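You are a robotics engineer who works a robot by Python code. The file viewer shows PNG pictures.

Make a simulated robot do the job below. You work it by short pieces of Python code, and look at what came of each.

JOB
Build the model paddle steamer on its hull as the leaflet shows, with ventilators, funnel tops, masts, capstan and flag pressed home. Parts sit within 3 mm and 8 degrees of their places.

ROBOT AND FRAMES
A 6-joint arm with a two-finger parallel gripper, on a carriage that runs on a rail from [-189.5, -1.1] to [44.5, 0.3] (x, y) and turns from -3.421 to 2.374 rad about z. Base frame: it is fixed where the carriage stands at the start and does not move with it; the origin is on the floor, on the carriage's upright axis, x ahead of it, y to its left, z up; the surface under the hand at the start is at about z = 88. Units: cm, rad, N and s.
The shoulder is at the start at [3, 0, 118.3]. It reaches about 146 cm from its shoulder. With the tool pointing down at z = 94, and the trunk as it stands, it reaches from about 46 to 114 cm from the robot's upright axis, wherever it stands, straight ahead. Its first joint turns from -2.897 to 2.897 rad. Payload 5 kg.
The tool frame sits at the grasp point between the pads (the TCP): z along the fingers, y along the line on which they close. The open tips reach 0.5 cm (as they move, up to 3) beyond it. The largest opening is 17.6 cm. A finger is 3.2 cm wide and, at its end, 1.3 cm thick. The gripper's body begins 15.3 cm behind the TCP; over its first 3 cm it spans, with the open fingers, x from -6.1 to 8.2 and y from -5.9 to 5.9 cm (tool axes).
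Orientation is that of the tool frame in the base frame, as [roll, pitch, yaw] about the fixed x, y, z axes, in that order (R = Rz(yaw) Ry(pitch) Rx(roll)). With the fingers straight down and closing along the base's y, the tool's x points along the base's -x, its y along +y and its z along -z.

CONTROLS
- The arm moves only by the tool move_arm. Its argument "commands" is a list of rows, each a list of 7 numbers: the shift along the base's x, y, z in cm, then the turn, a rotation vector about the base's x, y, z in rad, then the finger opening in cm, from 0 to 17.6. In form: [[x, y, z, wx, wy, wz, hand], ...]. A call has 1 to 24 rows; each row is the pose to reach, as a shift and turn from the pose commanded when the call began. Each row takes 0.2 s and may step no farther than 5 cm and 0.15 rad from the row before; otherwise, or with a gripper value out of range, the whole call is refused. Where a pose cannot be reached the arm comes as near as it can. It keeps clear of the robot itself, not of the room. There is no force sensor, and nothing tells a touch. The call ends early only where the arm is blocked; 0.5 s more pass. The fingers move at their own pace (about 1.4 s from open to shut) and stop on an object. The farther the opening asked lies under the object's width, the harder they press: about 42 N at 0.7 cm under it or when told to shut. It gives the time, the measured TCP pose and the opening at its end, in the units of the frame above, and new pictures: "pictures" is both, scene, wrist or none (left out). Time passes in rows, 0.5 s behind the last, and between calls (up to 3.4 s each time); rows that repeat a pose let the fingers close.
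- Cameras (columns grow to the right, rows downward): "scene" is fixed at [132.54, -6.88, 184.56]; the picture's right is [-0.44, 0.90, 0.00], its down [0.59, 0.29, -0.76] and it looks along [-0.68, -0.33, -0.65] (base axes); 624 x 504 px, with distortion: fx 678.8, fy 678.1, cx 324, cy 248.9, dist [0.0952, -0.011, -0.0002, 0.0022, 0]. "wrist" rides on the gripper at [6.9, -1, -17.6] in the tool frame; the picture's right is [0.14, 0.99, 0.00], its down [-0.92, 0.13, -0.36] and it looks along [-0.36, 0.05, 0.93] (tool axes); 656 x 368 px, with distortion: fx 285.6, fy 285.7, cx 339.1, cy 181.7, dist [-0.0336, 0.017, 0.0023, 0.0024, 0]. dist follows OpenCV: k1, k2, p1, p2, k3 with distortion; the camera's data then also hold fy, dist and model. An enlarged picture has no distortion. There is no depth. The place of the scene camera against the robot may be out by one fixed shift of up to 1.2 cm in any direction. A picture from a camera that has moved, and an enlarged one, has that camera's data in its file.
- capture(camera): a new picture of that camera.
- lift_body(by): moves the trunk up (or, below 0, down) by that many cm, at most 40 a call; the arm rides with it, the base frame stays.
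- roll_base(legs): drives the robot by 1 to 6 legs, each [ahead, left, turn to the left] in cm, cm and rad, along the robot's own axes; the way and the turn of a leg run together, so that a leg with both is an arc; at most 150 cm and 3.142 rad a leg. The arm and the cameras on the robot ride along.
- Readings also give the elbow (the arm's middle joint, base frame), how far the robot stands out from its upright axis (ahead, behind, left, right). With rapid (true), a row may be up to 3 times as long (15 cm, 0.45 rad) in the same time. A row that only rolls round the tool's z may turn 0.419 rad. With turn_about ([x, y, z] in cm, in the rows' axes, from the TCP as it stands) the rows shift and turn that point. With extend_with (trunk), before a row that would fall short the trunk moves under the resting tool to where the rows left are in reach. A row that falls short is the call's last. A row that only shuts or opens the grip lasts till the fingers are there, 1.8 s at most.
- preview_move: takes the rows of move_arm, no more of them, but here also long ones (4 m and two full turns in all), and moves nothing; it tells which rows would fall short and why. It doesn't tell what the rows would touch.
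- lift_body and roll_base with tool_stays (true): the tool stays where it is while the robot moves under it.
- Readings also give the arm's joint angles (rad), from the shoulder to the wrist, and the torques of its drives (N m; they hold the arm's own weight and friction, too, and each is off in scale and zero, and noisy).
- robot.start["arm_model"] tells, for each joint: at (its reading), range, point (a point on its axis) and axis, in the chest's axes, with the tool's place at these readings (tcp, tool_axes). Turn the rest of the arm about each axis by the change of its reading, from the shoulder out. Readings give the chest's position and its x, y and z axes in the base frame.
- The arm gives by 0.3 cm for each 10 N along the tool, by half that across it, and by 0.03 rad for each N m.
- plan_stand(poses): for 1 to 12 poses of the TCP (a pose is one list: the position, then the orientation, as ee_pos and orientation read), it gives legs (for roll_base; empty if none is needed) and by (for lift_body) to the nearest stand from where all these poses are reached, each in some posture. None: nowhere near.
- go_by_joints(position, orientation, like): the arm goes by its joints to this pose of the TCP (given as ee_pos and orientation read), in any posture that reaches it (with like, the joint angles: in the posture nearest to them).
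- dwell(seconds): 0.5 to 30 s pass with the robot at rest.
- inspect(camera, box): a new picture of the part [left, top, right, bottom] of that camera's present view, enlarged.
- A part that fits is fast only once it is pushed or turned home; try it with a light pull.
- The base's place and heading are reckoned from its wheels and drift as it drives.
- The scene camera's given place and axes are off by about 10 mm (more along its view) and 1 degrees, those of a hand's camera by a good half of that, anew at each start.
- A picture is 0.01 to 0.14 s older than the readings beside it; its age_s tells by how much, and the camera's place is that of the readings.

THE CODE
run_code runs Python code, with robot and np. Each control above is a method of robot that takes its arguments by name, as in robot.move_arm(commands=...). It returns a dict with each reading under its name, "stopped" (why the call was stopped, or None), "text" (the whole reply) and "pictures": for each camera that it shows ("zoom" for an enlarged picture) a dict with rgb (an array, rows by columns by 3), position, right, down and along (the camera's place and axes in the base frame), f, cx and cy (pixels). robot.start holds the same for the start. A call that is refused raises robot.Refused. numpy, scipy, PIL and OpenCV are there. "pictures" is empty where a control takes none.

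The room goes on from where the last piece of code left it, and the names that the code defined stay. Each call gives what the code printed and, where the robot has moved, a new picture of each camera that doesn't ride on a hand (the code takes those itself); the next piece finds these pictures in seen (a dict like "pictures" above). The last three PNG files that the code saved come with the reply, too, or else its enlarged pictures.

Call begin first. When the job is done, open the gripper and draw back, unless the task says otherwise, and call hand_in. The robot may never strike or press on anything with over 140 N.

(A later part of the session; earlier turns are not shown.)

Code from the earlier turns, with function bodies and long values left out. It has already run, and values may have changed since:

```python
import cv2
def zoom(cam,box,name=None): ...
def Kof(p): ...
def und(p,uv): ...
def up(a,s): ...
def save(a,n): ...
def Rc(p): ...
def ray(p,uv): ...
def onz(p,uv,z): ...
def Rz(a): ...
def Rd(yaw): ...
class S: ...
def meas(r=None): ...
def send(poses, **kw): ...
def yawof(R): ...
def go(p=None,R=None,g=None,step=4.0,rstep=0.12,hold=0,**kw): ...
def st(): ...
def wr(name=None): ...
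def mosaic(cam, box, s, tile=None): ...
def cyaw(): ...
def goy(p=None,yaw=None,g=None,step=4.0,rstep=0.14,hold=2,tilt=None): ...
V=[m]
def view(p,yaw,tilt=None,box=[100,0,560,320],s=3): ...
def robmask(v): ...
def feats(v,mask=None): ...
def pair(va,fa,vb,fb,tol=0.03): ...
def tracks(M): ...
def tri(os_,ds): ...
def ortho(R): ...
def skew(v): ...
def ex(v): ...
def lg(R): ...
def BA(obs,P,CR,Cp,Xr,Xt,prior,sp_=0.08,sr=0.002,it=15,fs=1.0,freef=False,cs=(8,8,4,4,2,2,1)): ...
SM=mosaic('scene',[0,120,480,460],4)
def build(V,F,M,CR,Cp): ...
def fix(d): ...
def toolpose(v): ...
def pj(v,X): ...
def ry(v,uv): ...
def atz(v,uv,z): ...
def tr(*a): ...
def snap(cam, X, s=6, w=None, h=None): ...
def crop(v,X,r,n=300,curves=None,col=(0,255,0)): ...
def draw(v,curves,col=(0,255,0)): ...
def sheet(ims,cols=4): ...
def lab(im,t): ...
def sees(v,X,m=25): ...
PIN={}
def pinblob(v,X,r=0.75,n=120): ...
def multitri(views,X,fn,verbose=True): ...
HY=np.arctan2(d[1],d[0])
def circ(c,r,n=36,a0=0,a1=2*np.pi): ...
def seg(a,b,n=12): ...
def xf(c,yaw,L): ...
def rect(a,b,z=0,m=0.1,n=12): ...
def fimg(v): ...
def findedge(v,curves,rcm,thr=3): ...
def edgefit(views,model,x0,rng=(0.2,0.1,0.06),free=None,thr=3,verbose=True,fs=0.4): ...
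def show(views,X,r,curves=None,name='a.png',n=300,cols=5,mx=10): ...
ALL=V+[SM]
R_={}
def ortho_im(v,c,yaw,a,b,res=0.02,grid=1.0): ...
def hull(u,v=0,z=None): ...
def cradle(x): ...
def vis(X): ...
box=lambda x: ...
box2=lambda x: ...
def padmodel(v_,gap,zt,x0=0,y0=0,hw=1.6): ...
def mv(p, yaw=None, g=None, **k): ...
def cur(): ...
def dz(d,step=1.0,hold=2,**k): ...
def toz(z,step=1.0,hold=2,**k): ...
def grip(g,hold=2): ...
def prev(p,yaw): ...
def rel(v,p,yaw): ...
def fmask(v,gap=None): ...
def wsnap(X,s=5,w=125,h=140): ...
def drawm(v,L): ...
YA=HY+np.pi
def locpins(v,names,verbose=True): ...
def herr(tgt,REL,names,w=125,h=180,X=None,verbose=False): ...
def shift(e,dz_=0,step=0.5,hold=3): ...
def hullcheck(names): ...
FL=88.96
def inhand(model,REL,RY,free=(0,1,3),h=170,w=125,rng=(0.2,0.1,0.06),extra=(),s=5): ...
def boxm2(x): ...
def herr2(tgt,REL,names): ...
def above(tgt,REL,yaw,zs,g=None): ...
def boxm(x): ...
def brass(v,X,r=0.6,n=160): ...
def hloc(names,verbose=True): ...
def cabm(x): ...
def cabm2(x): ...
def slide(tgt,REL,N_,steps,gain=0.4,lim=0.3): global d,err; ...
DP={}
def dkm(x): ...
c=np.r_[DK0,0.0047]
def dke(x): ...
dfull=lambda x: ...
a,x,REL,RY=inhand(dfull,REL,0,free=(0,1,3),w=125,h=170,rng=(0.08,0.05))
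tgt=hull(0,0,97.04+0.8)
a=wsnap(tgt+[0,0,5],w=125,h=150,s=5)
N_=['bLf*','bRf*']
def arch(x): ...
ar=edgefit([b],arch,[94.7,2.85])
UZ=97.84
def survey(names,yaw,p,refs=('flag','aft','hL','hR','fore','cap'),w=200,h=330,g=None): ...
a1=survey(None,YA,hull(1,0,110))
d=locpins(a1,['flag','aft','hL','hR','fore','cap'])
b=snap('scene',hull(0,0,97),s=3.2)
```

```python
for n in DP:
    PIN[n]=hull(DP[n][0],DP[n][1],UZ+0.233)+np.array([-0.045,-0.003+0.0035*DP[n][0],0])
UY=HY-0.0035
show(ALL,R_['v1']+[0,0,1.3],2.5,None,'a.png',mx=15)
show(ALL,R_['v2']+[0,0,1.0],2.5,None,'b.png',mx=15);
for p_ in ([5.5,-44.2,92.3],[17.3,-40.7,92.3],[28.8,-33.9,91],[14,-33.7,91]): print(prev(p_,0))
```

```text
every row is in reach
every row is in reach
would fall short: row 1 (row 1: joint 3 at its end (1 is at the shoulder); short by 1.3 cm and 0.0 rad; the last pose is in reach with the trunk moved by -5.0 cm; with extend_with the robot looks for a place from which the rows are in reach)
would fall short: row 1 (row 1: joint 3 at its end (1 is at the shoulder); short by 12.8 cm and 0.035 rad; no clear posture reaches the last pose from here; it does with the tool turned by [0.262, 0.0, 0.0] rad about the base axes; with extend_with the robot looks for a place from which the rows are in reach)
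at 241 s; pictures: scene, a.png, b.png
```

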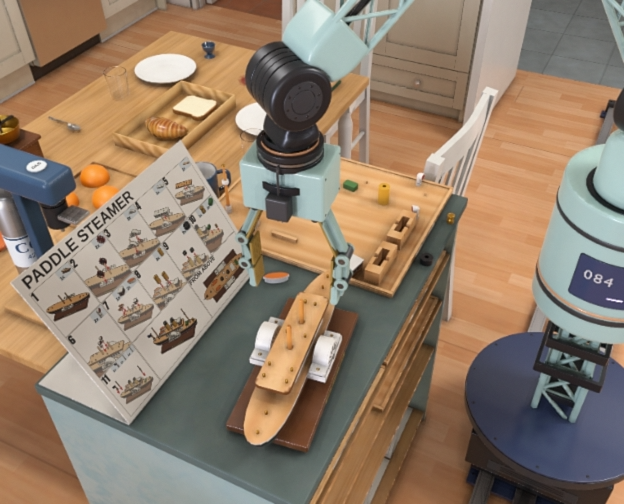

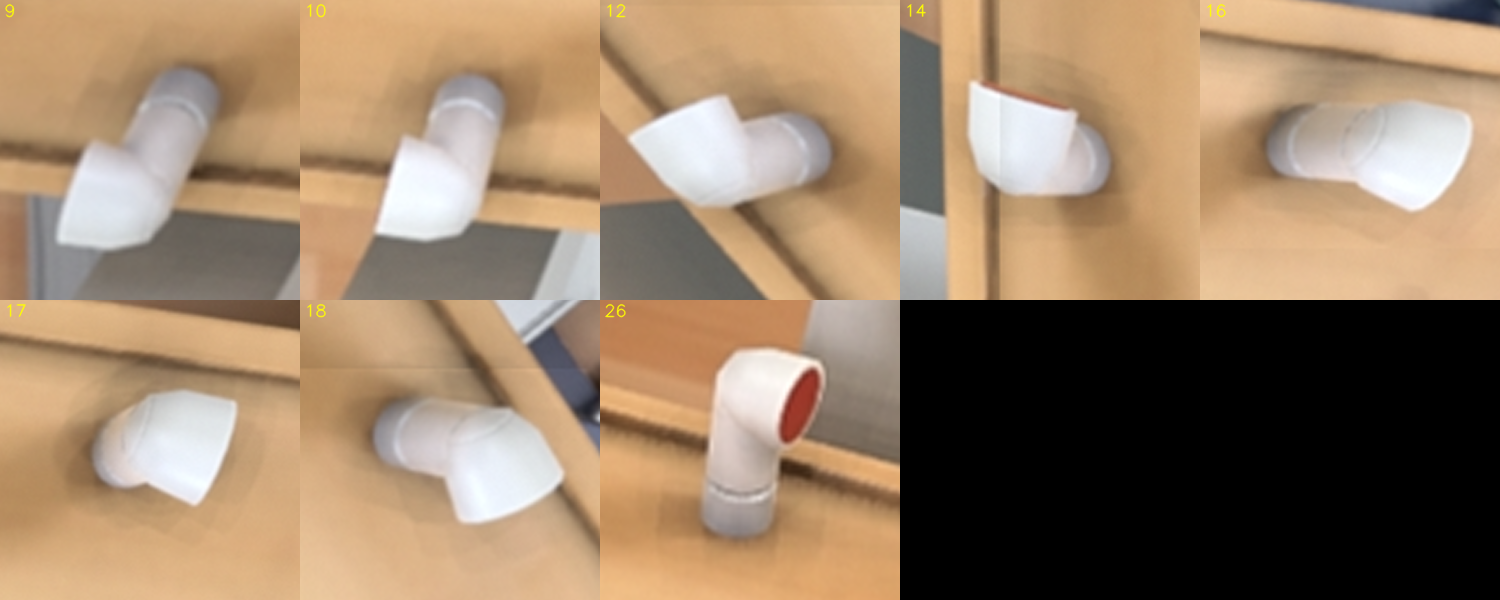

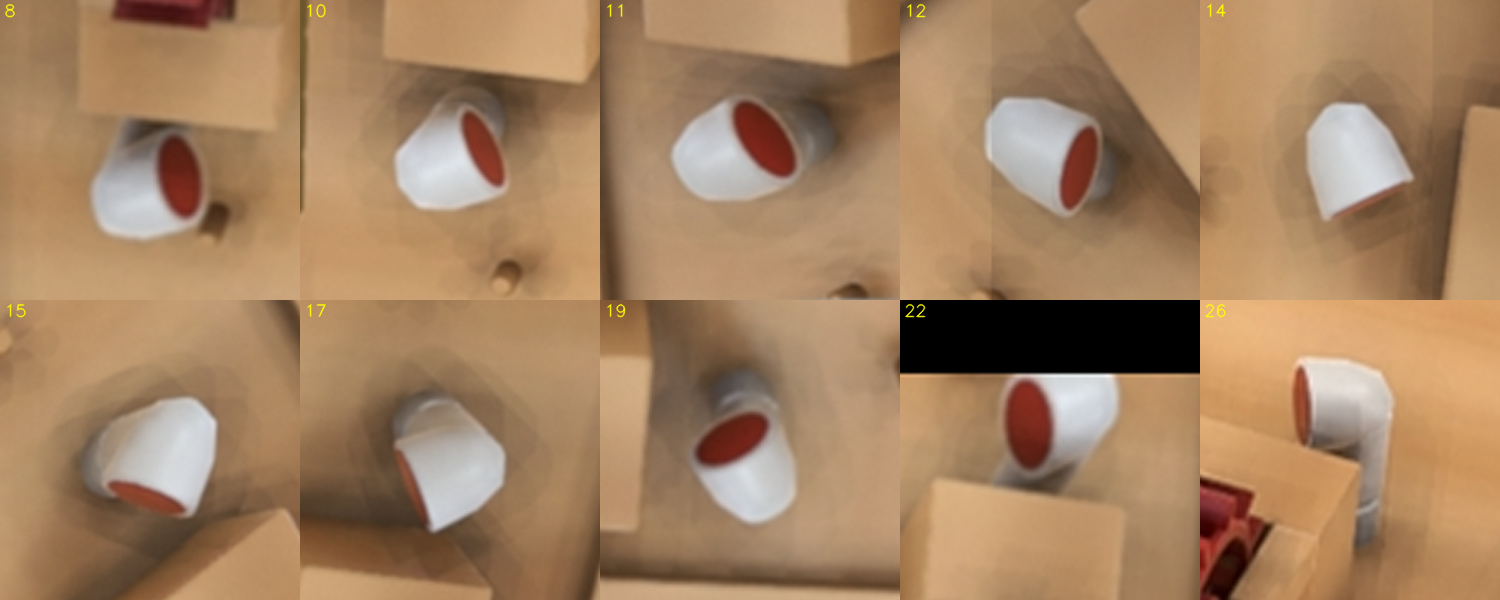

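```python
def sil(v,c,r0,z0,z1,r1=None,n=10,ax=None):
    # silhouette lines of an upright (or tilted by ax) cone section whose axis passes through c (z measured from c)
    r1=r0 if r1 is None else r1
    ax=np.array([0,0,1.]) if ax is None else ax/np.linalg.norm(ax)
    c=np.array(c,float);w=np.cross(ax,c+ax*(z0+z1)/2-v['o']);w/=np.linalg.norm(w)
    return [seg(c+ax*z0+s*w*r0,c+ax*z1+s*w*r1,n) for s in(1,-1)]
def nearang(v,c): d=v['o']-np.array(c);return np.arctan2(d[1],d[0])
def vcirc(off,h,r,n=30):
    t=np.linspace(0,2*np.pi,n+1);return np.c_[off+0*t,r*np.cos(t),h+r*np.sin(t)]
def ventm(x,v):
    c=x[:3];a=nearang(v,c);L=[]
    d=v['o']-c-[0,0,2.4];d/=np.linalg.norm(d);fr=d@[np.cos(x[3]),np.sin(x[3]),0]
    if d[2]<0.95: L+=sil(v,c,x[7],0.1,0.65,n=6)+[circ(c,x[7],10,a-1.2,a+1.2)]
    if fr>0.12: L+=xf(c,x[3],[vcirc(x[4],x[5],x[6])])
    if not L: L=[seg(c+[500,0,0],c+[501,0,0],3)]
    return L
x2=edgefit([V[i] for i in(8,10,11,12,15,19,22)],lambda x:xf(x[:3],x[3],[vcirc(0,0,x[4])]),[17.7,-41.6,91.4,-1.2,0.68],rng=(0.35,0.2,0.1,0.06))
save(sheet([crop(V[i],x2[:3],2,300,xf(x2[:3],x2[3],[vcirc(0,0,x2[4])])) for i in(8,10,11,12,14,15,17,19,22)]+[crop(SM,x2[:3],2,300,xf(x2[:3],x2[3],[vcirc(0,0,x2[4])]))],5),'b.png')
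f=lambda x,v:sil(v,[x[0],x[1],FL],x[2],0.1,0.65,n=6)+[circ([x[0],x[1],FL],x[2],10,nearang(v,[*x[:2],0])-1.2,nearang(v,[*x[:2],0])+1.2)]
vs=[V[i] for i in (9,10,12,16,18)]+[SM]
x1=edgefit(vs,f,[5.53,-44.24,0.6])
save(sheet([crop(v,[x1[0],x1[1],FL+1.2],2,300,f(x1,v)) for v in vs],6),'a.png')
```

```text
[ 17.775 -41.448  91.661  -1.028   0.65 ] n 208 med 0.24
[  5.39  -44.314   0.591] n 133 med 0.28
at 241 s; pictures: b.png, a.png
```

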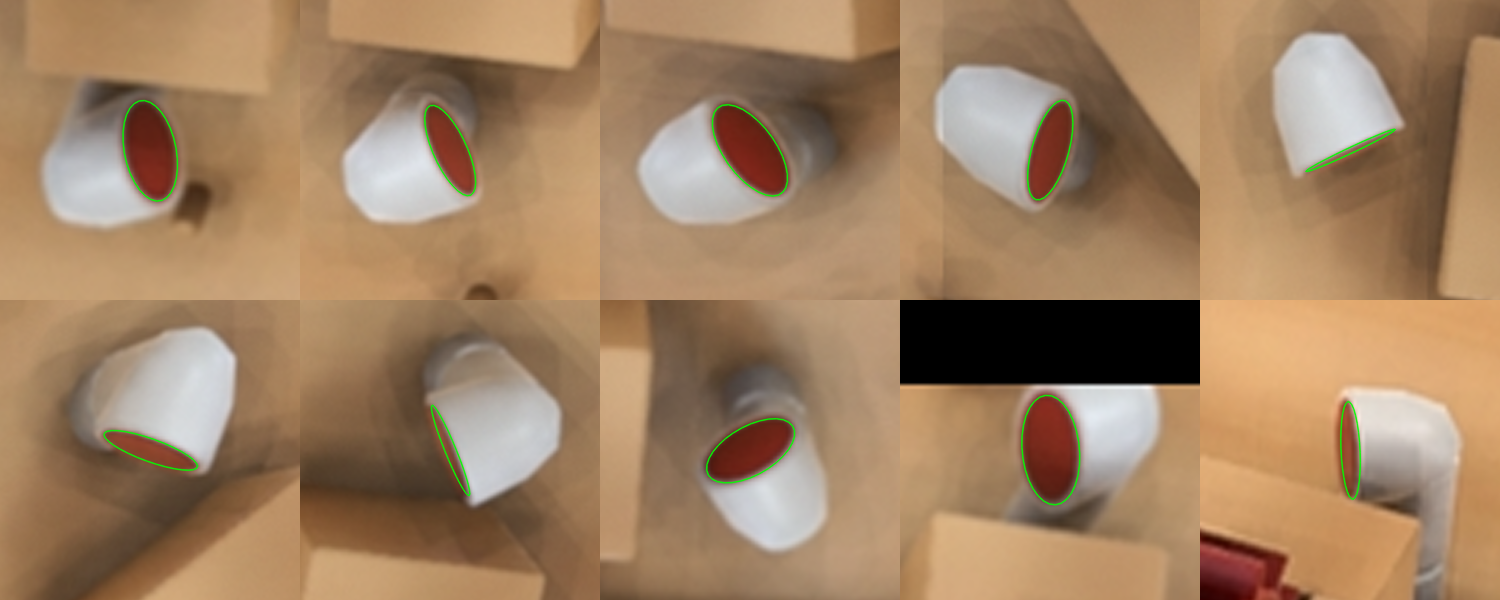

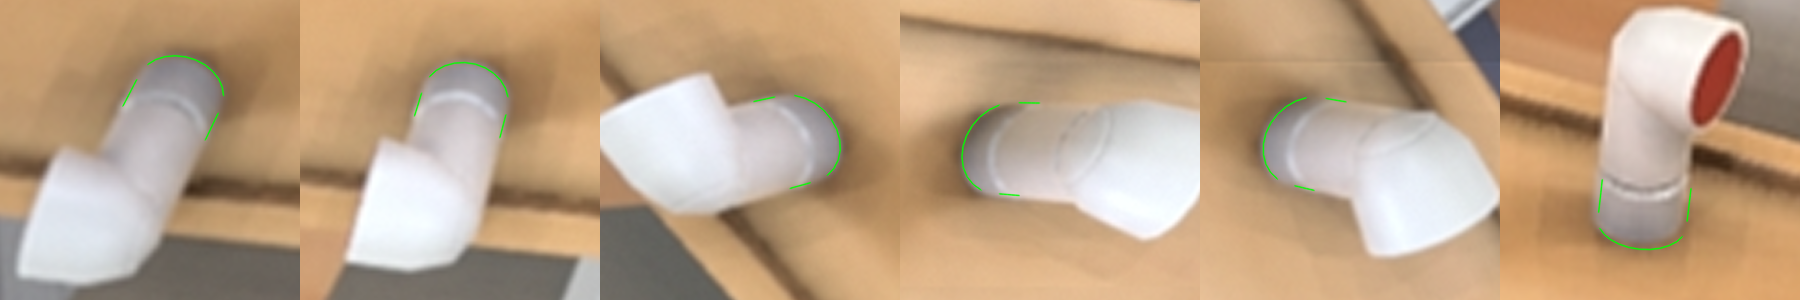

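```python
def vent(x,v):
    c=np.array(x[:3]);a=nearang(v,c);L=[]
    d=v['o']-c-[0,0,2.7];d/=np.linalg.norm(d);fr=d@[np.cos(x[3]),np.sin(x[3]),0]
    if d[2]<0.975 and v.get('base',True): L+=sil(v,c,0.595,0.1,0.65,n=6)+[circ(c,0.595,10,a-1.2,a+1.2)]
    if fr>0.12: L+=xf(c,x[3],[vcirc(x[4],2.7,0.65)])
    else:
        t=np.linspace(0.35,np.pi-0.35,14);L+=xf(c,x[3],[np.c_[x[4]+0*t,0.8*np.cos(t),2.7+0.8*np.sin(t)]])
    return L
vs=[V[i] for i in (9,10,12,14,16,17,18)]+[SM]
v1=edgefit(vs,vent,[5.39,-44.314,FL,1.45,0.95],free=[0,1,3,4],rng=(0.25,0.15,0.08,0.05))
save(sheet([crop(v,v1[:3]+[0,0,1.7],2.2,300,vent(v1,v)) for v in vs],4),'a.png')
c=np.array([0,-40,92.])
save(sheet([crop(v,c,9,500,[np.array([[0,-40,92.]])]) for v in (V[14],V[16],V[18],SM)],4),'b.png')
```

```text
Traceback (most recent call last):
  File "code56", line 11, in <module>
    v1=edgefit(vs,vent,[5.39,-44.314,FL,1.45,0.95],free=[0,1,3,4],rng=(0.25,0.15,0.08,0.05))
  File "code18", line 37, in edgefit
    r=least_squares(f,x[free],loss='soft_l1',f_scale=fs)
  File "code18", line 36, in f
    return np.concatenate([((pj(v,np.vstack(mv(z,v)))-U)*N).sum(1)[ok] for v,(U,N,ok) in zip(views,Ed)]+[(y-np.array(x0,float)[free])*0.3])
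                             ~~~~~~~~~~~~~~~~~~~~~~~~^~
ValueError: operands could not be broadcast together with shapes (54,2) (37,2)
at 241 s; pictures: none, as the robot has not moved
```

```python
def mkvent(x0):
    def vent(x,v):
        c=np.array(x[:3]);a=nearang(v,c);L=[]
        d=v['o']-np.array(x0[:3])-[0,0,2.7];d/=np.linalg.norm(d);fr=d@[np.cos(x0[3]),np.sin(x0[3]),0]
        if d[2]<0.975 and v.get('base',True): L+=sil(v,c,0.595,0.1,0.65,n=6)+[circ(c,0.595,10,a-1.2,a+1.2)]
        if fr>0.12: L+=xf(c,x[3],[vcirc(x[4],2.7,0.65)])
        else:
            t=np.linspace(0.35,np.pi-0.35,14);L+=xf(c,x[3],[np.c_[x[4]+0*t,0.8*np.cos(t),2.7+0.8*np.sin(t)]])
        return L
    return vent
x0=[5.39,-44.314,FL,1.45,0.95];vent=mkvent(x0)
v1=edgefit(vs,vent,x0,free=[0,1,3,4],rng=(0.25,0.15,0.08,0.05))
save(sheet([crop(v,v1[:3]+[0,0,1.7],2.2,300,vent(v1,v)) for v in vs],4),'a.png')
c=np.array([0,-40,92.])
save(sheet([crop(v,c,9,480,[np.array([[0,-40,92.]])]) for v in (V[14],V[16],V[18],SM)],4),'b.png')
```

```text
[  5.4   -44.318  88.96    1.405   0.885] n 299 med 0.29
at 241 s; pictures: a.png, b.png
```

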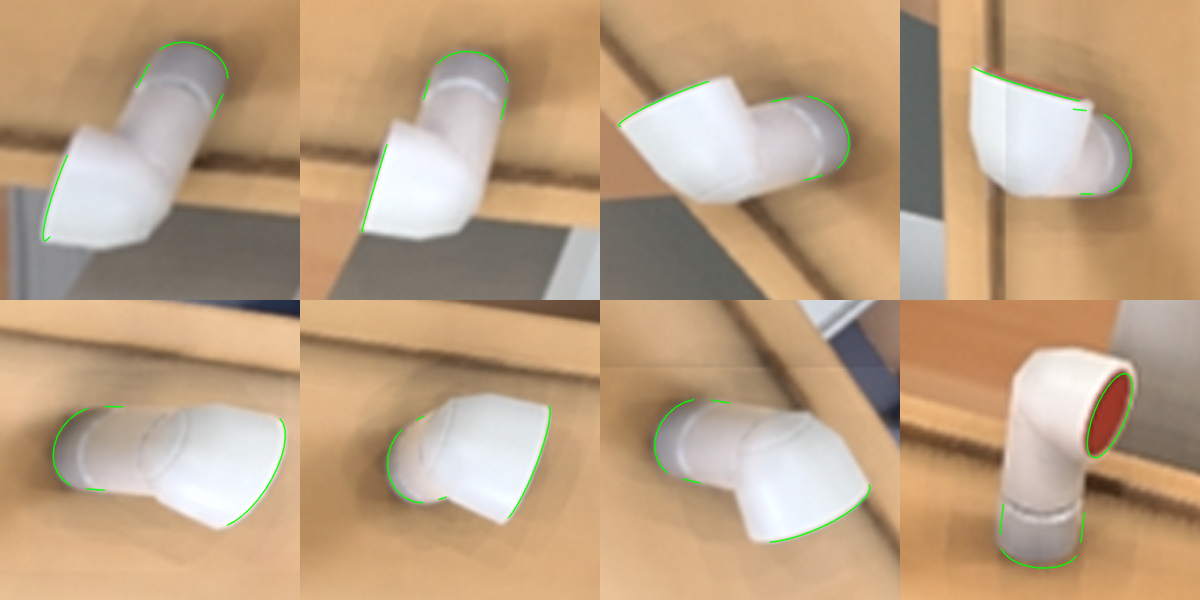

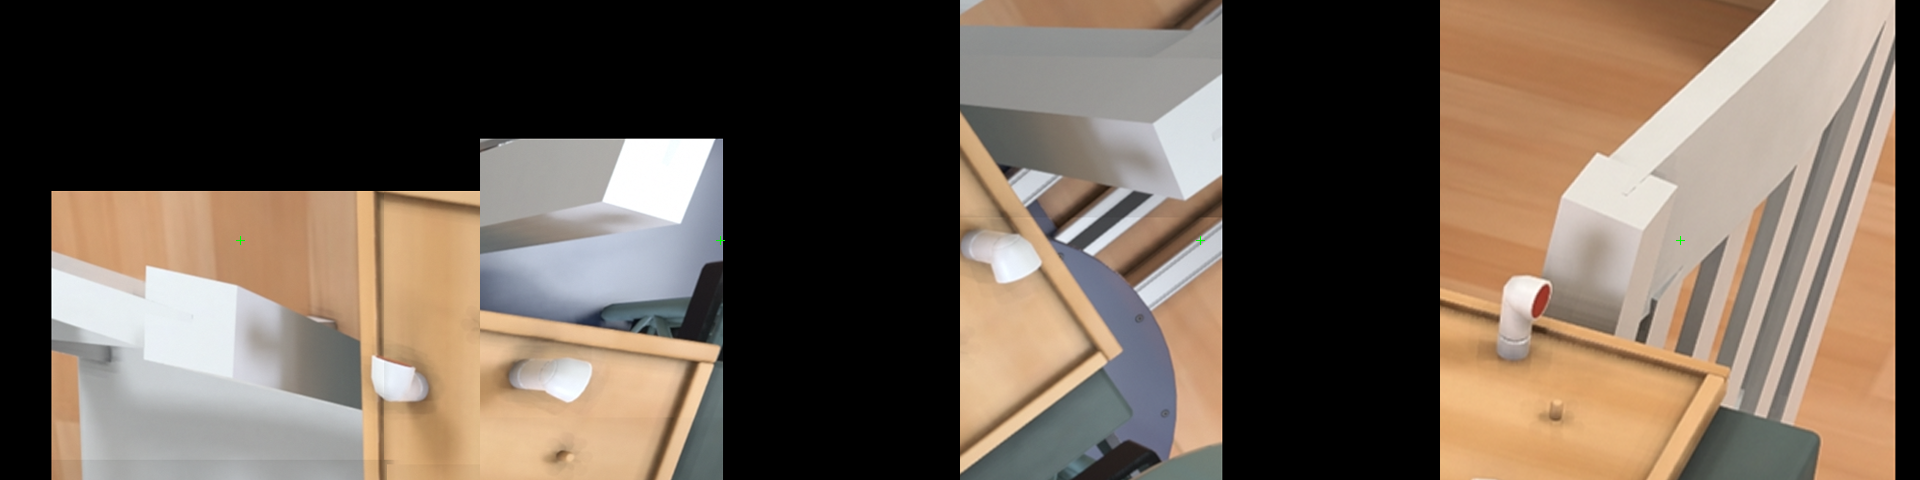

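```python
def uncrop(v,X,r,n,uv):
    u=pj(v,X)[0];dist=(np.array(X)-v['o'])@v['R'][:,2];s=n/(2*r/dist*v['f']);return u+(np.array(uv)-n/2)/s
for a_,b_ in [((236,285),(203,231)),((234,376),(123,199))]:
    print(tr((V[14],uncrop(V[14],c,9,480,a_)),(SM,uncrop(SM,c,9,480,b_))))
def u2(a): return np.array([np.cos(a),np.sin(a),0])
psi=v1[3]-np.pi/2+np.pi-2*np.pi
gp=v1[:3]+0.15*u2(v1[3])+0.9*u2(v1[3]+np.pi/2)
print(psi,gp)
mv([35,-50,112],-1.5,g=2.3)
mv([gp[0],gp[1],110],psi);toz(99,step=2.5,hold=3);st()
a=wsnap(v1[:3]+[0,0,2],s=6,w=105,h=100)
vent=mkvent(v1);x=edgefit([a],vent,v1,free=[0,1,3]);print(rel(a,x[:3],x[3]))
b=snap('scene',v1[:3]+[0,0,4])
save(sheet([drawm(a,vent(x,a)),b['rgb']]),'a.png')
```

```text
(array([ -0.447, -41.555,  91.651]), [array([0.3, 0.4]), array([ 0.2, -0.1])])
(array([ -0.572, -44.848,  92.021]), [array([-0. , -0.1]), array([-0.,  0.])])
-3.30692801592129 [  4.537 -44.022  88.96 ]
cmd [  4.487 -44.089  99.047] yaw 2.976 err [ 0.133  0.069 -0.017] rot [-0.001  0.     0.   ] gap 2.32 tq [-3.55, -44.28, 1.3, -7.22, 0.12, 0.43, 0.11] q [1.534, 0.382, 0.0, 2.517, 0.002, 0.243, 1.77] chest [0.01, 0.13, 118.28]
[  5.407 -44.377  88.96    1.409   0.885] n 32 med 0.35
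(array([ 0.876,  0.209, 10.055]), np.float64(-1.5678197228794246))
at 250 s; pictures: scene, a.png
```

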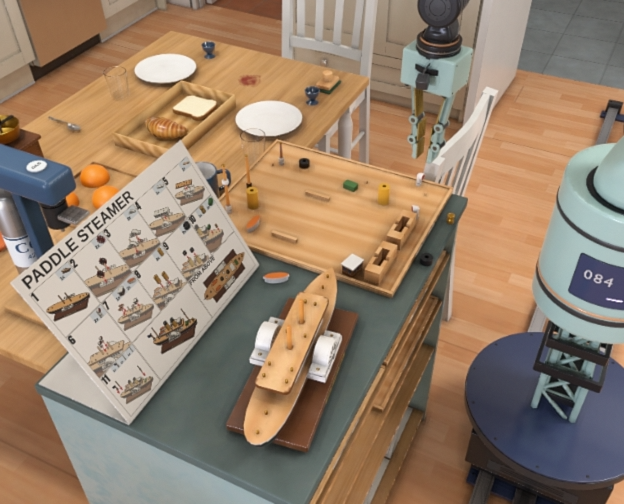

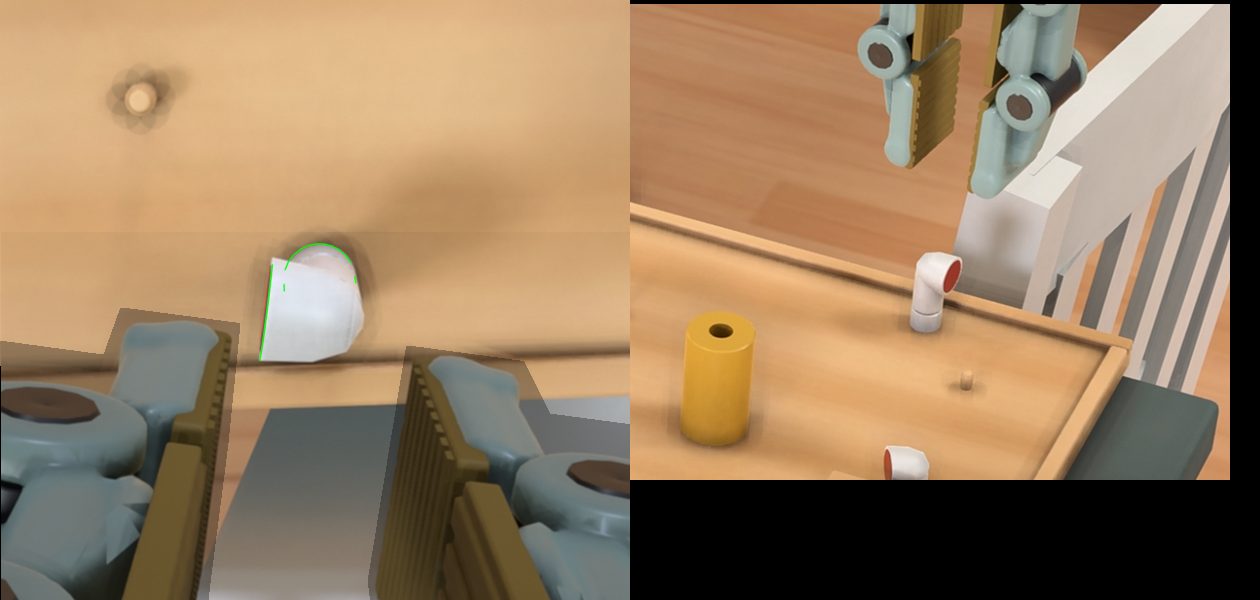

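```python
def center(r_,want,dz_=0,gain=0.8,step=1.0):
    e=np.array([r_[0]-want[0],r_[1]-want[1],0])*gain
    assert np.abs(e).max()<0.6
    go(S.p+S.R@e+[0,0,dz_],step=step,hold=3)
center(rel(a,x[:3],x[3])[0],(0.95,0.15),93.34-cur()[2])
a=wsnap(v1[:3]+[0,0,2],s=6,w=105,h=100);x=edgefit([a],vent,v1,free=[0,1]);r_=rel(a,x[:3],x[3]);print(r_)
im0=drawm(a,vent(x,a))
if abs(r_[0][1]-0.15)>0.05: center(r_[0],(r_[0][0],0.15))
grip(1.8);grip(0.9,hold=3);st()
a=wsnap(v1[:3]+[0,0,2],s=6,w=105,h=100);x=edgefit([a],vent,v1,free=[0,1]);r_=rel(a,x[:3],x[3]);print(r_)
b=snap('scene',v1[:3]+[0,0,2])
save(sheet([im0,drawm(a,vent(x,a)),crop(b,v1[:3]+[0,0,2],3,600)]),'a.png')
```

```text
[  5.462 -44.372  88.96    1.405   0.885] n 32 med 1.14
(array([0.962, 0.104, 4.445]), np.float64(-1.5711316891263942))
gap 1.79
gap 1.49
cmd [  4.421 -44.126  93.387] yaw 2.976 err [ 0.169 -0.034  0.083] rot [-0.001  0.     0.   ] gap 1.49 tq [-5.35, -47.93, 3.36, -3.41, 0.12, 0.54, 0.27] q [1.538, 0.503, 0.0, 2.545, 0.005, 0.094, 1.765] chest [0.01, 0.12, 118.28]
[  5.444 -44.421  88.96    1.405   0.885] n 18 med 0.1
(array([0.952, 0.154, 4.445]), np.float64(-1.5711316891263942))
at 254 s; pictures: scene, a.png
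```

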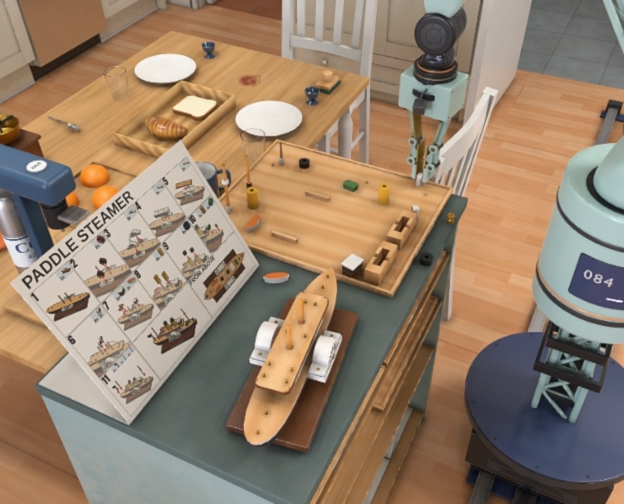

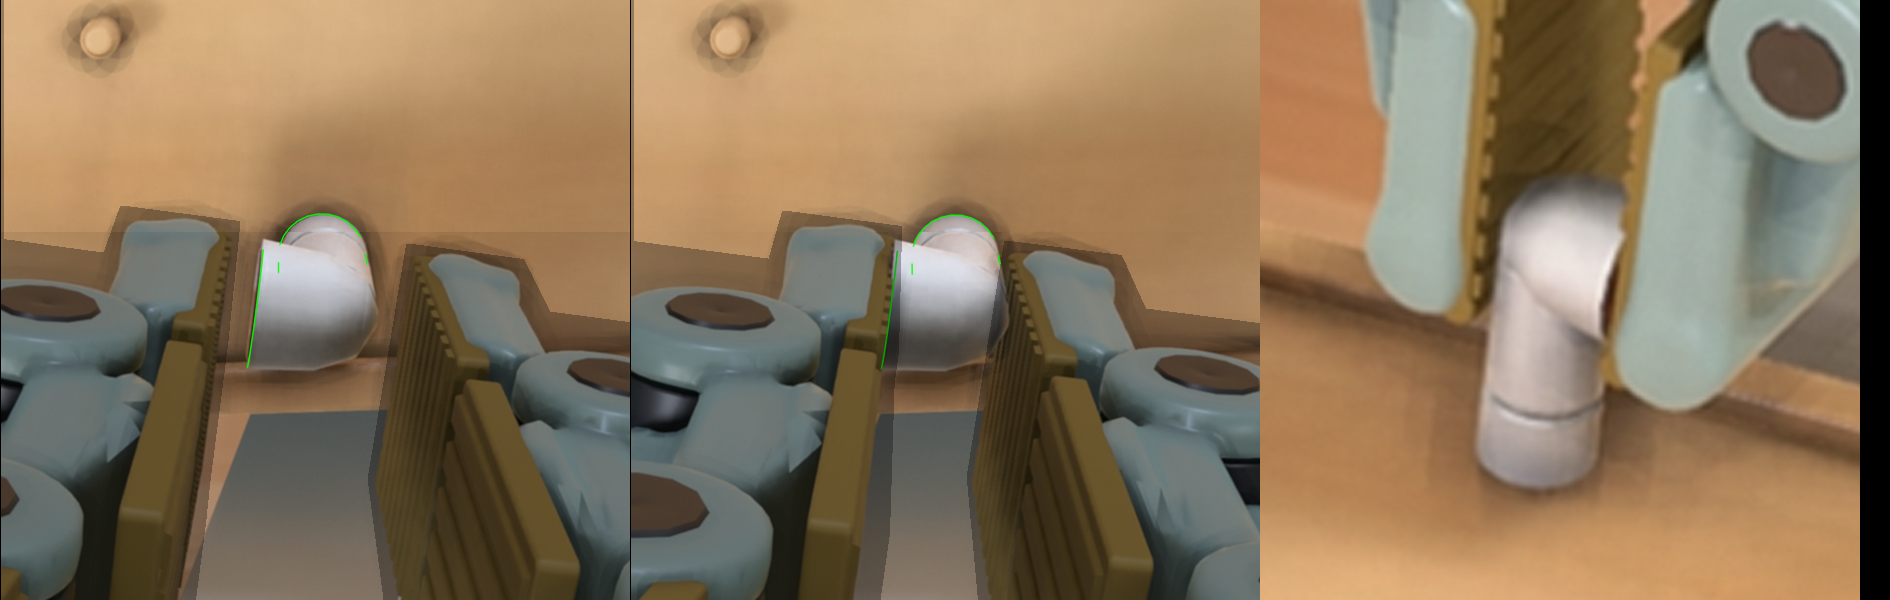

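```python
REL,RY=r_
toz(94.6,step=0.3);st();toz(104,step=2.5)
def basering(x,v,r=0.595,w=1.25):
    a=nearang(v,x[:3]);return [circ(x[:3],r,24,a-w,a+w)]
a,x,REL,RY=inhand(basering,REL,RY,free=(0,1),w=105,h=56,s=6,rng=(0.1,0.06))
b=snap('scene',x[:3]+[0,0,1])
save(sheet([crop(a,x[:3]+[0,0,1],1.6,600,basering(x,a)),crop(b,x[:3]+[0,0,1.5],2.5,600,basering(x,b)+sil(b,x[:3],0.6,0,2)),snap('scene',v1[:3])['rgb']]),'a.png')
```

```text
cmd [  4.421 -44.126  94.647] yaw 2.976 err [0.139 0.126 0.063] rot [-0.001  0.     0.   ] gap 1.49 tq [-4.53, -47.82, 3.04, -4.97, 0.17, 0.54, 0.36] q [1.538, 0.475, 0.0, 2.539, 0.003, 0.127, 1.766] chest [0.01, 0.12, 118.28]
[  5.388 -44.346  99.58    1.405] n 26 med 0.16
inhand (array([0.95 , 0.155, 4.445]), np.float64(-1.5711316891263942)) gap 1.49
at 257 s; pictures: scene, a.png
```

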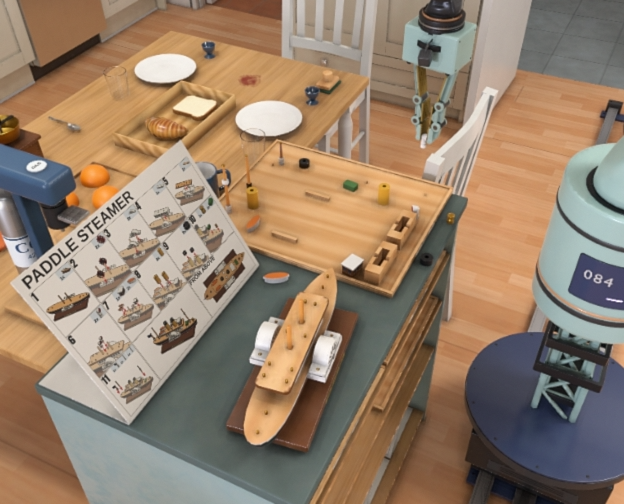

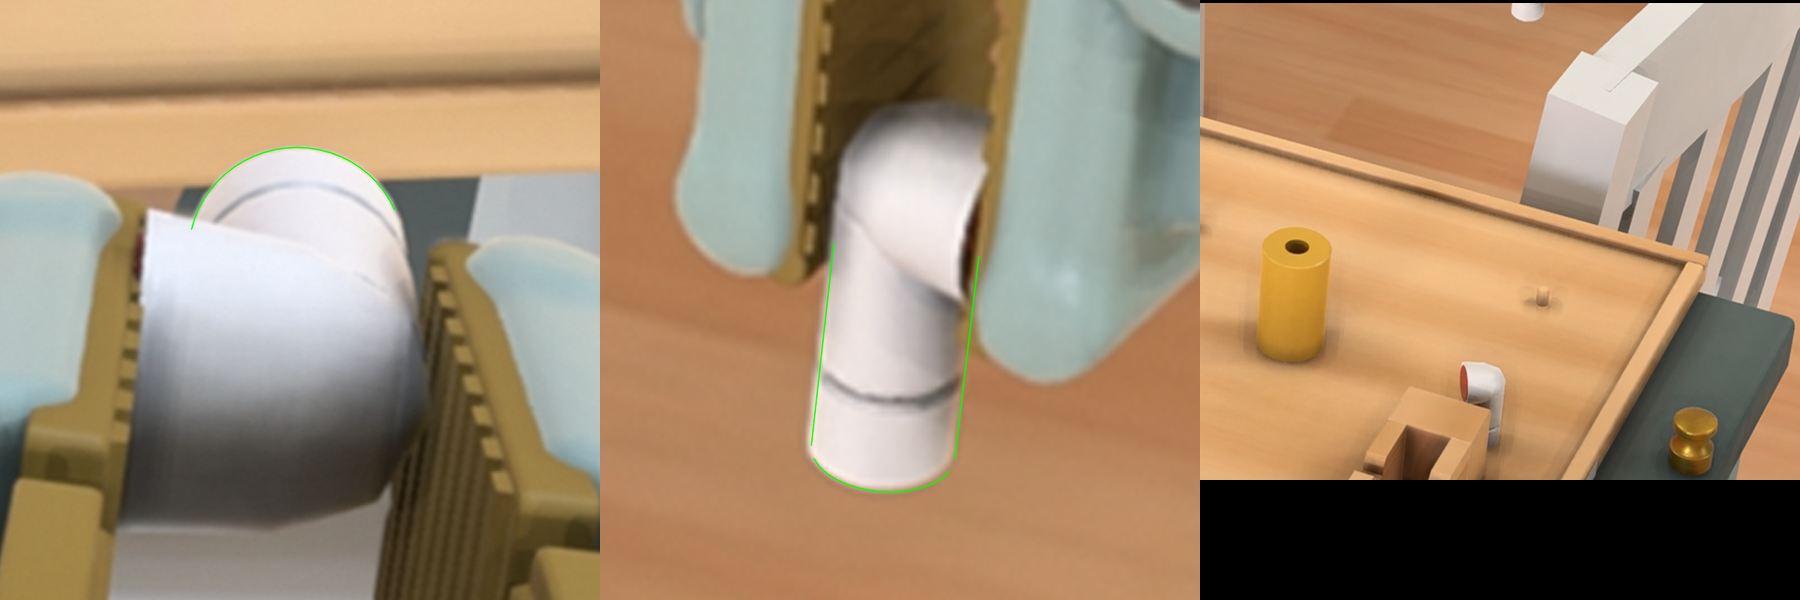

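```python
toz(112,step=3)
tgt=PIN['ve2'].copy();tgt[2]=UZ
mv([25,-50,112],-2.6)
above(tgt,REL,UY-RY,4.0)
N_=['ve1']
err,d=herr2(tgt,REL,N_)
shift(err*0.6,-2.8,step=0.8)
err,d=herr2(tgt,REL,N_)
a,x,_,_=inhand(basering,REL,RY,free=(0,1),w=160,h=110,s=6,rng=(0.1,0.06))
b=snap('scene',tgt+[0,0,2])
save(sheet([a['rgb'],crop(b,tgt+[0,0,2],4,700)]),'a.png')
```

```text
ve1 [-0.028  0.063] err [ 0.086 -0.04   4.018] dyaw 0.0008 z-cmd 0.035 gap 1.49 tq -69.33 [-17.92, -0.04, 0.6, 0.4]
   ve1 [-0.008 -0.053] err [-0.05   0.059  1.203] dyaw 0.0008 z-cmd 0.005 gap 1.49 tq -69.17 [-16.12, 0.1, 0.45, 0.11]
[ 65.692 -46.285  99.043  -2.996] n 26 med 0.15
inhand (array([0.955, 0.153, 4.445]), np.float64(-1.571131689126394)) gap 1.49
at 265 s; pictures: scene, a.png
```

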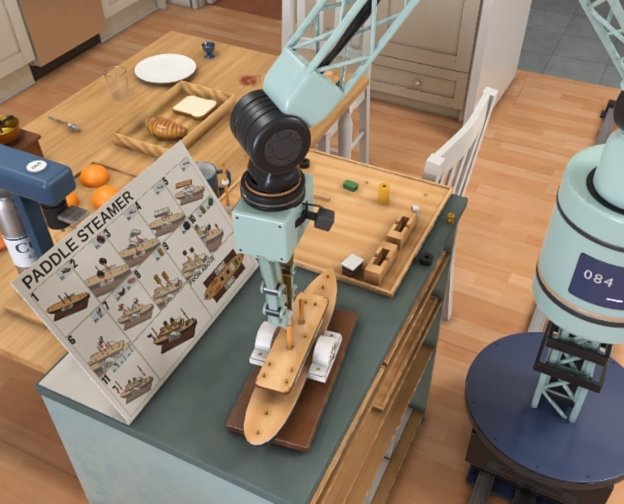

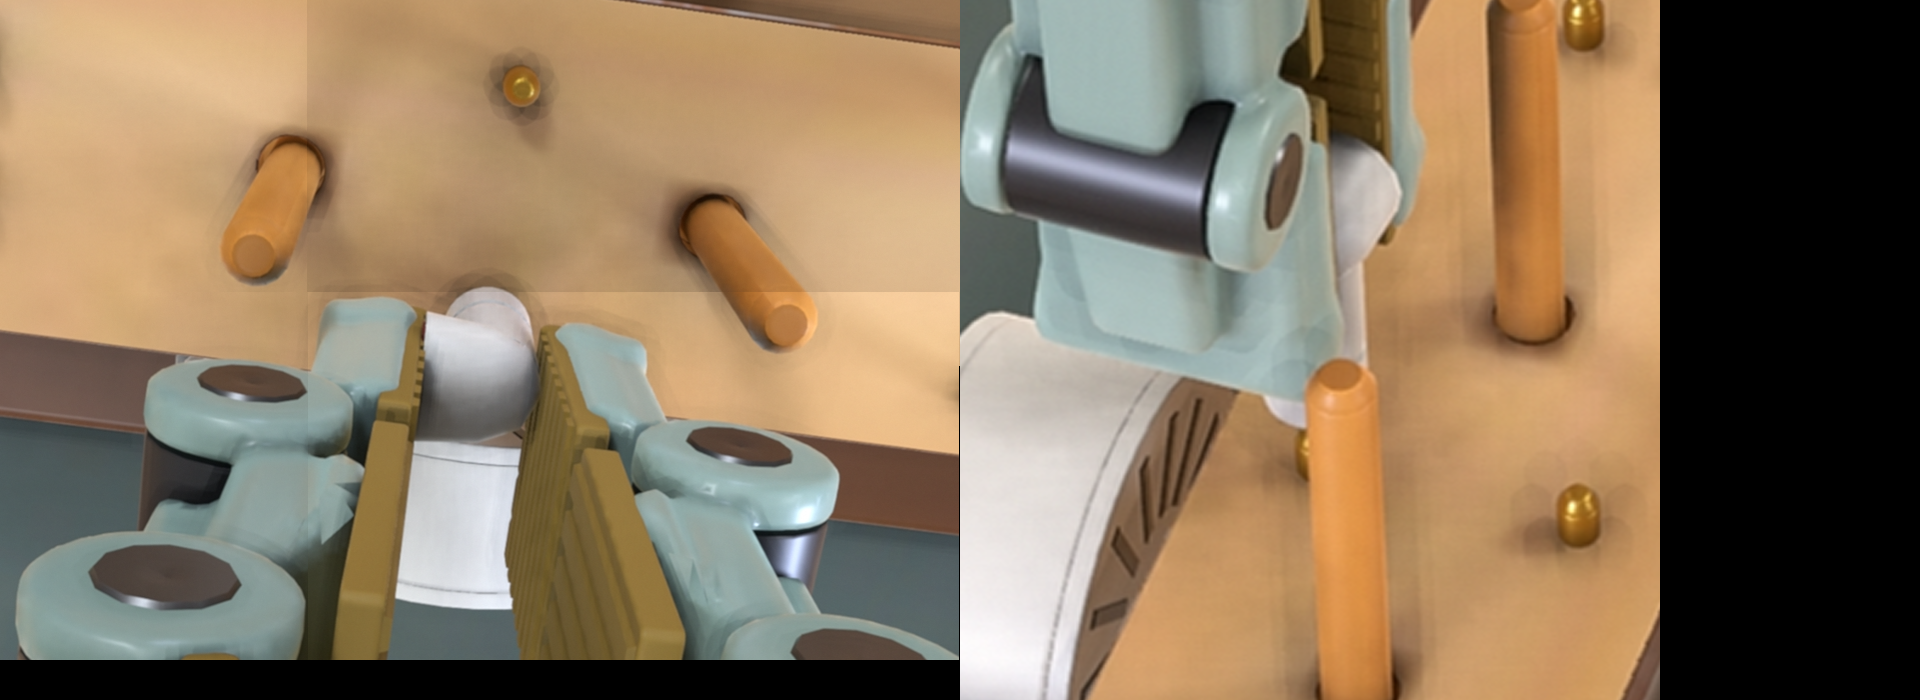

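```python
def tq(n=3):
    T_=[S.last['joint torques']]
    for i in range(n-1):
        r=robot.dwell(seconds=0.5);T_.append(r['joint torques'])
    return np.mean(T_,0)
def lever(): return np.hypot(cur()[0]-S.last['chest position'][0]-3,cur()[1]-S.last['chest position'][1])/100
def force(T0): return (tq()[1]-T0[1])/lever()
shift(err*0.5,-0.35,step=0.2);err,d=herr2(tgt,REL,N_);T0=tq()
for s_ in (0.35,0.25,0.25):
    shift(err*0.4,-s_,step=0.15);err,d=herr2(tgt,REL,N_);F_=force(T0);print('F %.1f'%F_,'cmd h %.2f'%(cur()[2]-REL[2]-tgt[2]))
    if F_>8: break
a,x,_,_=inhand(basering,REL,RY,free=(0,1),w=105,h=56,s=6,rng=(0.1,0.06))
b=snap('scene',tgt+[0,0,2])
save(sheet([a['rgb'],crop(b,tgt+[0,0,1],3,700)]),'a.png')
```

```text
ve1 [-0.009 -0.029] err [-0.051  0.059  0.858] dyaw 0.0008 z-cmd 0.015 gap 1.49 tq -68.05 [-16.85, 0.11, 0.7, 0.45]
   ve1 [ 0.042 -0.031] err [-0.002 -0.035  0.513] dyaw 0.0008 z-cmd 0.025 gap 1.49 tq -69.28 [-17.06, 0.22, 0.49, 0.22]
F -1.0 cmd h 0.50
   ve1 [ 0.021 -0.063] err [-0.006 -0.002  0.298] dyaw 0.0008 z-cmd 0.095 gap 1.49 tq -70.08 [-16.54, 0.19, 0.63, 0.26]
F -1.0 cmd h 0.25
   ve1 [ 0.042 -0.114] err [-0.021  0.059  0.033] dyaw 0.0008 z-cmd 0.065 gap 1.49 tq -69.66 [-15.56, 0.42, 0.54, 0.29]
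F -1.5 cmd h 0.00
[ 65.776 -46.35   97.873  -2.996] n 26 med 0.12
inhand (array([0.95 , 0.157, 4.445]), np.float64(-1.571131689126394)) gap 1.49
at 274 s; pictures: scene, a.png
```

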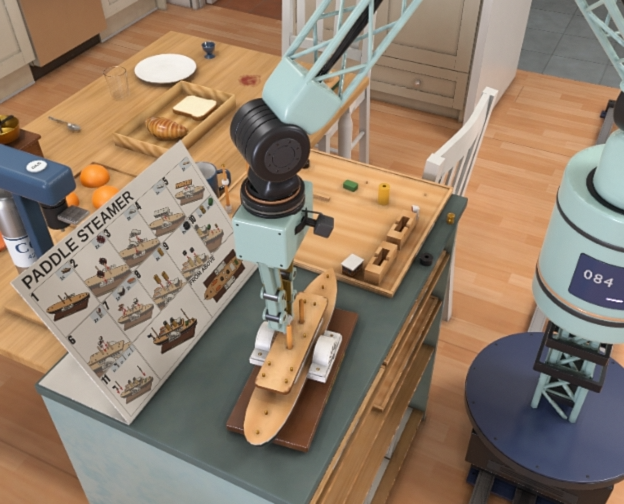

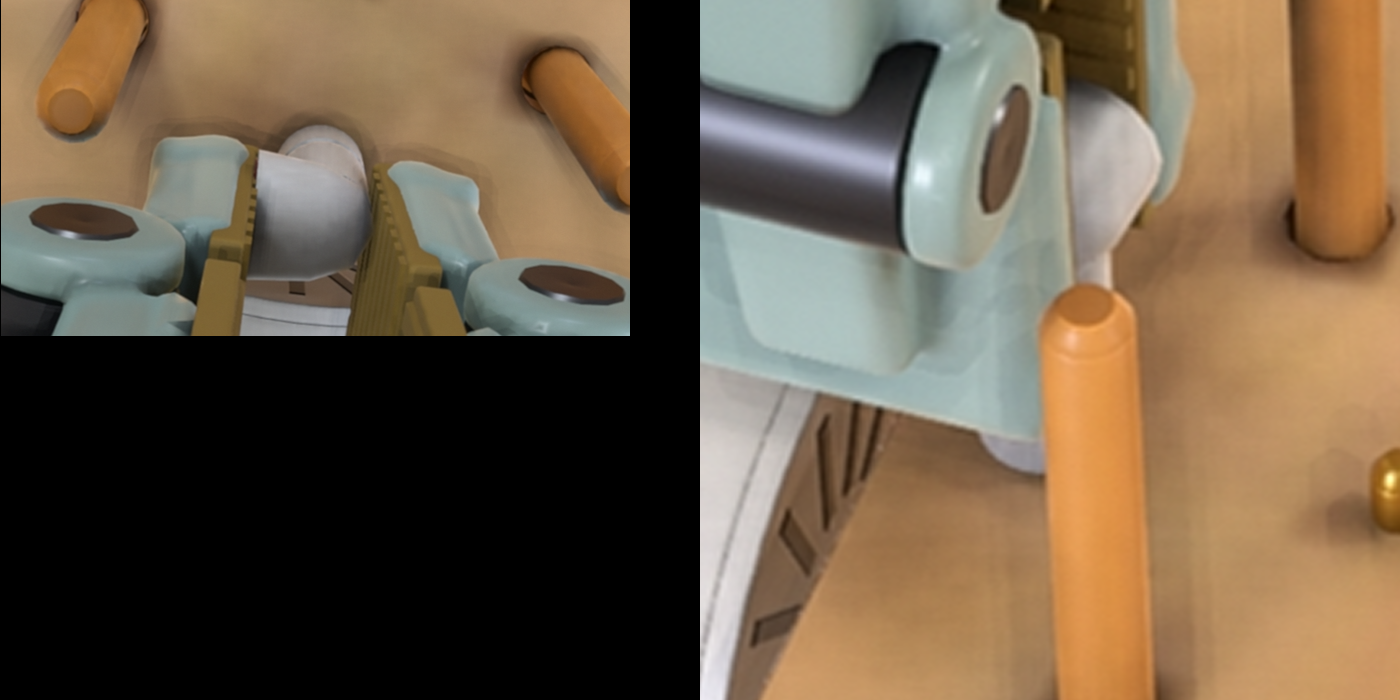

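```python
grip(0.5)
for i in range(5):
    dz(-0.18,hold=2);F_=force(T0)
    print('F %.1f'%F_,'cmd h %.2f'%(cur()[2]-REL[2]-tgt[2]),'meas h %.2f'%(meas()[0][2]-REL[2]-tgt[2]),meas()[0]-cur(),lg(meas()[1]@S.R.T),S.last['finger_gap'])
    a,x,_,_=inhand(basering,REL,RY,free=(0,1),w=105,h=56,s=6,rng=(0.1,0.06))
    if F_>24: break
b=snap('scene',tgt+[0,0,2])
save(sheet([a['rgb'],crop(b,tgt+[0,0,1],3,700)]),'a.png')
```

```text
gap 1.49
F 2.5 cmd h -0.18 meas h 0.05 [ 0.065 -0.098  0.235] [0.001 0.001 0.001] 1.49
[ 65.782 -46.355  97.778  -2.996] n 26 med 0.1
inhand (array([0.949, 0.158, 4.445]), np.float64(-1.571131689126394)) gap 1.49
F 6.2 cmd h -0.36 meas h 0.04 [ 0.065 -0.108  0.405] [0.001 0.001 0.001] 1.49
[ 65.815 -46.415  97.886  -2.996] n 26 med 0.14
inhand (array([0.948, 0.159, 4.445]), np.float64(-1.571131689126394)) gap 1.49
F 11.1 cmd h -0.54 meas h 0.04 [ 0.065 -0.108  0.585] [0.003 0.001 0.001] 1.49
[ 65.814 -46.406  97.888  -2.996] n 26 med 0.15
inhand (array([0.949, 0.158, 4.445]), np.float64(-1.571131689126394)) gap 1.49
F 15.0 cmd h -0.72 meas h 0.04 [ 0.065 -0.108  0.765] [0.003 0.001 0.001] 1.49
[ 65.814 -46.406  97.888  -2.996] n 26 med 0.14
inhand (array([0.948, 0.158, 4.445]), np.float64(-1.571131689126394)) gap 1.49
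F 19.9 cmd h -0.90 meas h 0.04 [ 0.065 -0.108  0.945] [ 0.002 -0.002  0.001] 1.49
[ 65.829 -46.408  97.887  -2.996] n 26 med 0.14
inhand (array([0.949, 0.159, 4.445]), np.float64(-1.5711316891263942)) gap 1.49
at 283 s; pictures: scene, a.png
```

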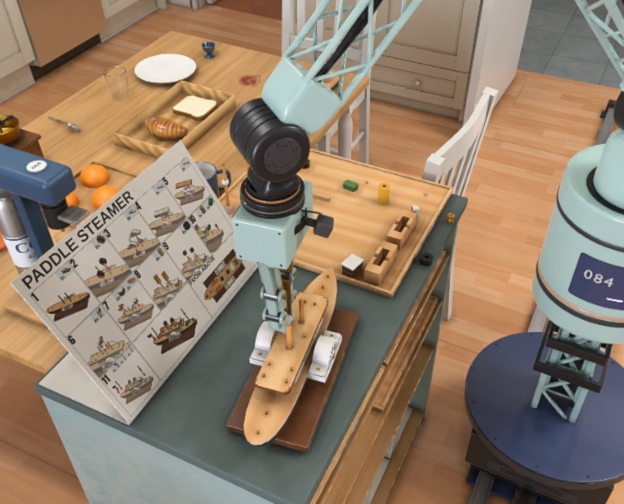

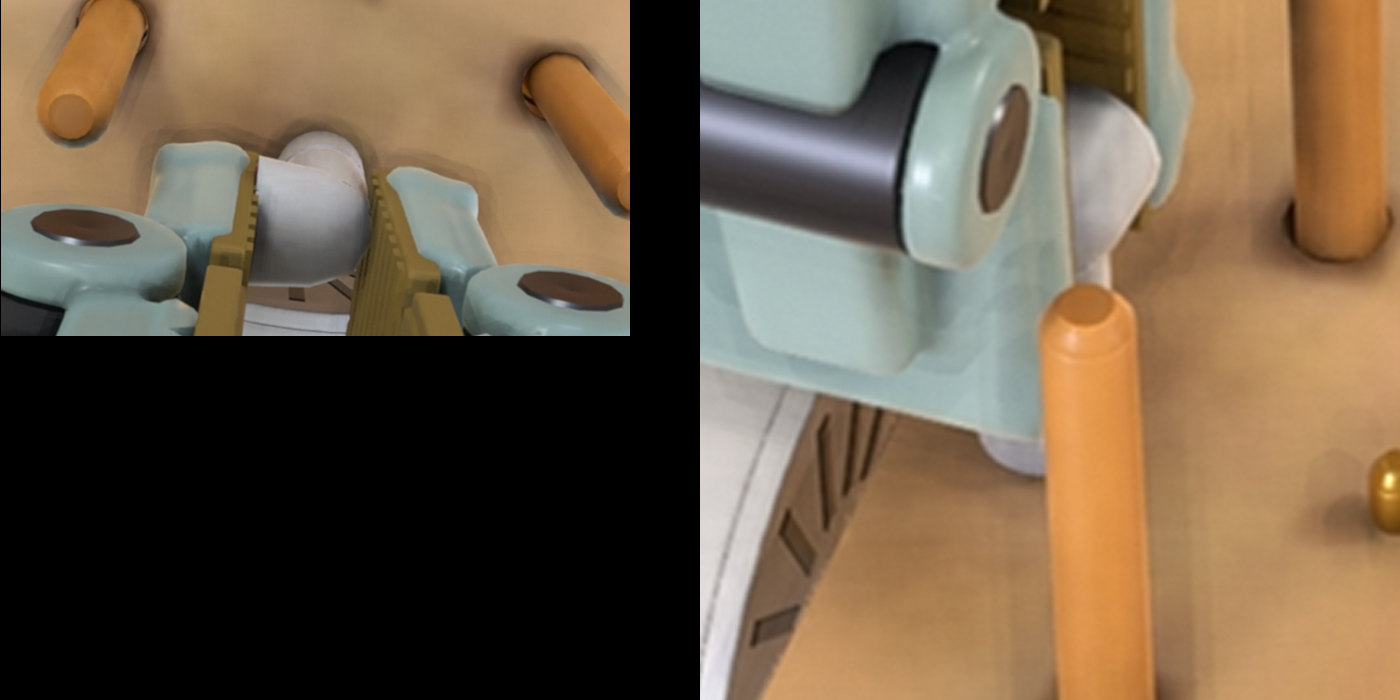

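```python
def shiftpx(b0,b1,X,r=0.7):
    i0=cv2.cvtColor(crop(b0,X,r,160),cv2.COLOR_RGB2GRAY).astype(np.float32);i1=cv2.cvtColor(crop(b1,X,r,160),cv2.COLOR_RGB2GRAY).astype(np.float32)
    w=np.eye(2,3,dtype=np.float32)
    res_=cv2.matchTemplate(i1,i0[35:-35,35:-35],cv2.TM_CCOEFF_NORMED);j=np.unravel_index(res_.argmax(),res_.shape)
    w[0,2]=j[1]-35;w[1,2]=j[0]-35
    try: cc,w=cv2.findTransformECC(i0,i1,w,cv2.MOTION_TRANSLATION)
    except Exception as e: cc=-1
    return np.round(np.array([w[0,2],-w[1,2]])*2*r/160,3),round(cc,2)
toz(tgt[2]+REL[2]-0.05,step=0.3,hold=3)
b0=snap('scene',hull(-3,0,99),s=5);a0=wsnap(tgt,s=6,w=105,h=120)
dz(0.25,step=0.1,hold=3);print('F',force(T0),meas()[0]-cur())
b1=snap('scene',hull(-3,0,99),s=5);a1=wsnap(tgt,s=6,w=105,h=120)
for n in ('ve1','bo3','bo4','bo1','w1','bRa'): print(n,shiftpx(b0,b1,PIN[n]))
print('finger',shiftpx(b0,b1,tgt+[1.5,0,6]))
save(sheet([b0['rgb'],b1['rgb']]),'a.png')
```

```text
F -1.8125782189922124 [ 0.025  0.032 -0.075]
ve1 (array([-0.058,  0.124], dtype=float32), 0.98)
bo3 (array([-0.062,  0.127], dtype=float32), 0.99)
bo4 (array([-0.068,  0.136], dtype=float32), 1.0)
bo1 (array([-0.064,  0.127], dtype=float32), 0.98)
w1 (array([-0.052,  0.116], dtype=float32), 0.99)
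bRa (array([-0.,  0.], dtype=float32), 1.0)
finger (array([-0.062,  0.137], dtype=float32), 1.0)
at 287 s; pictures: scene, a.png
```

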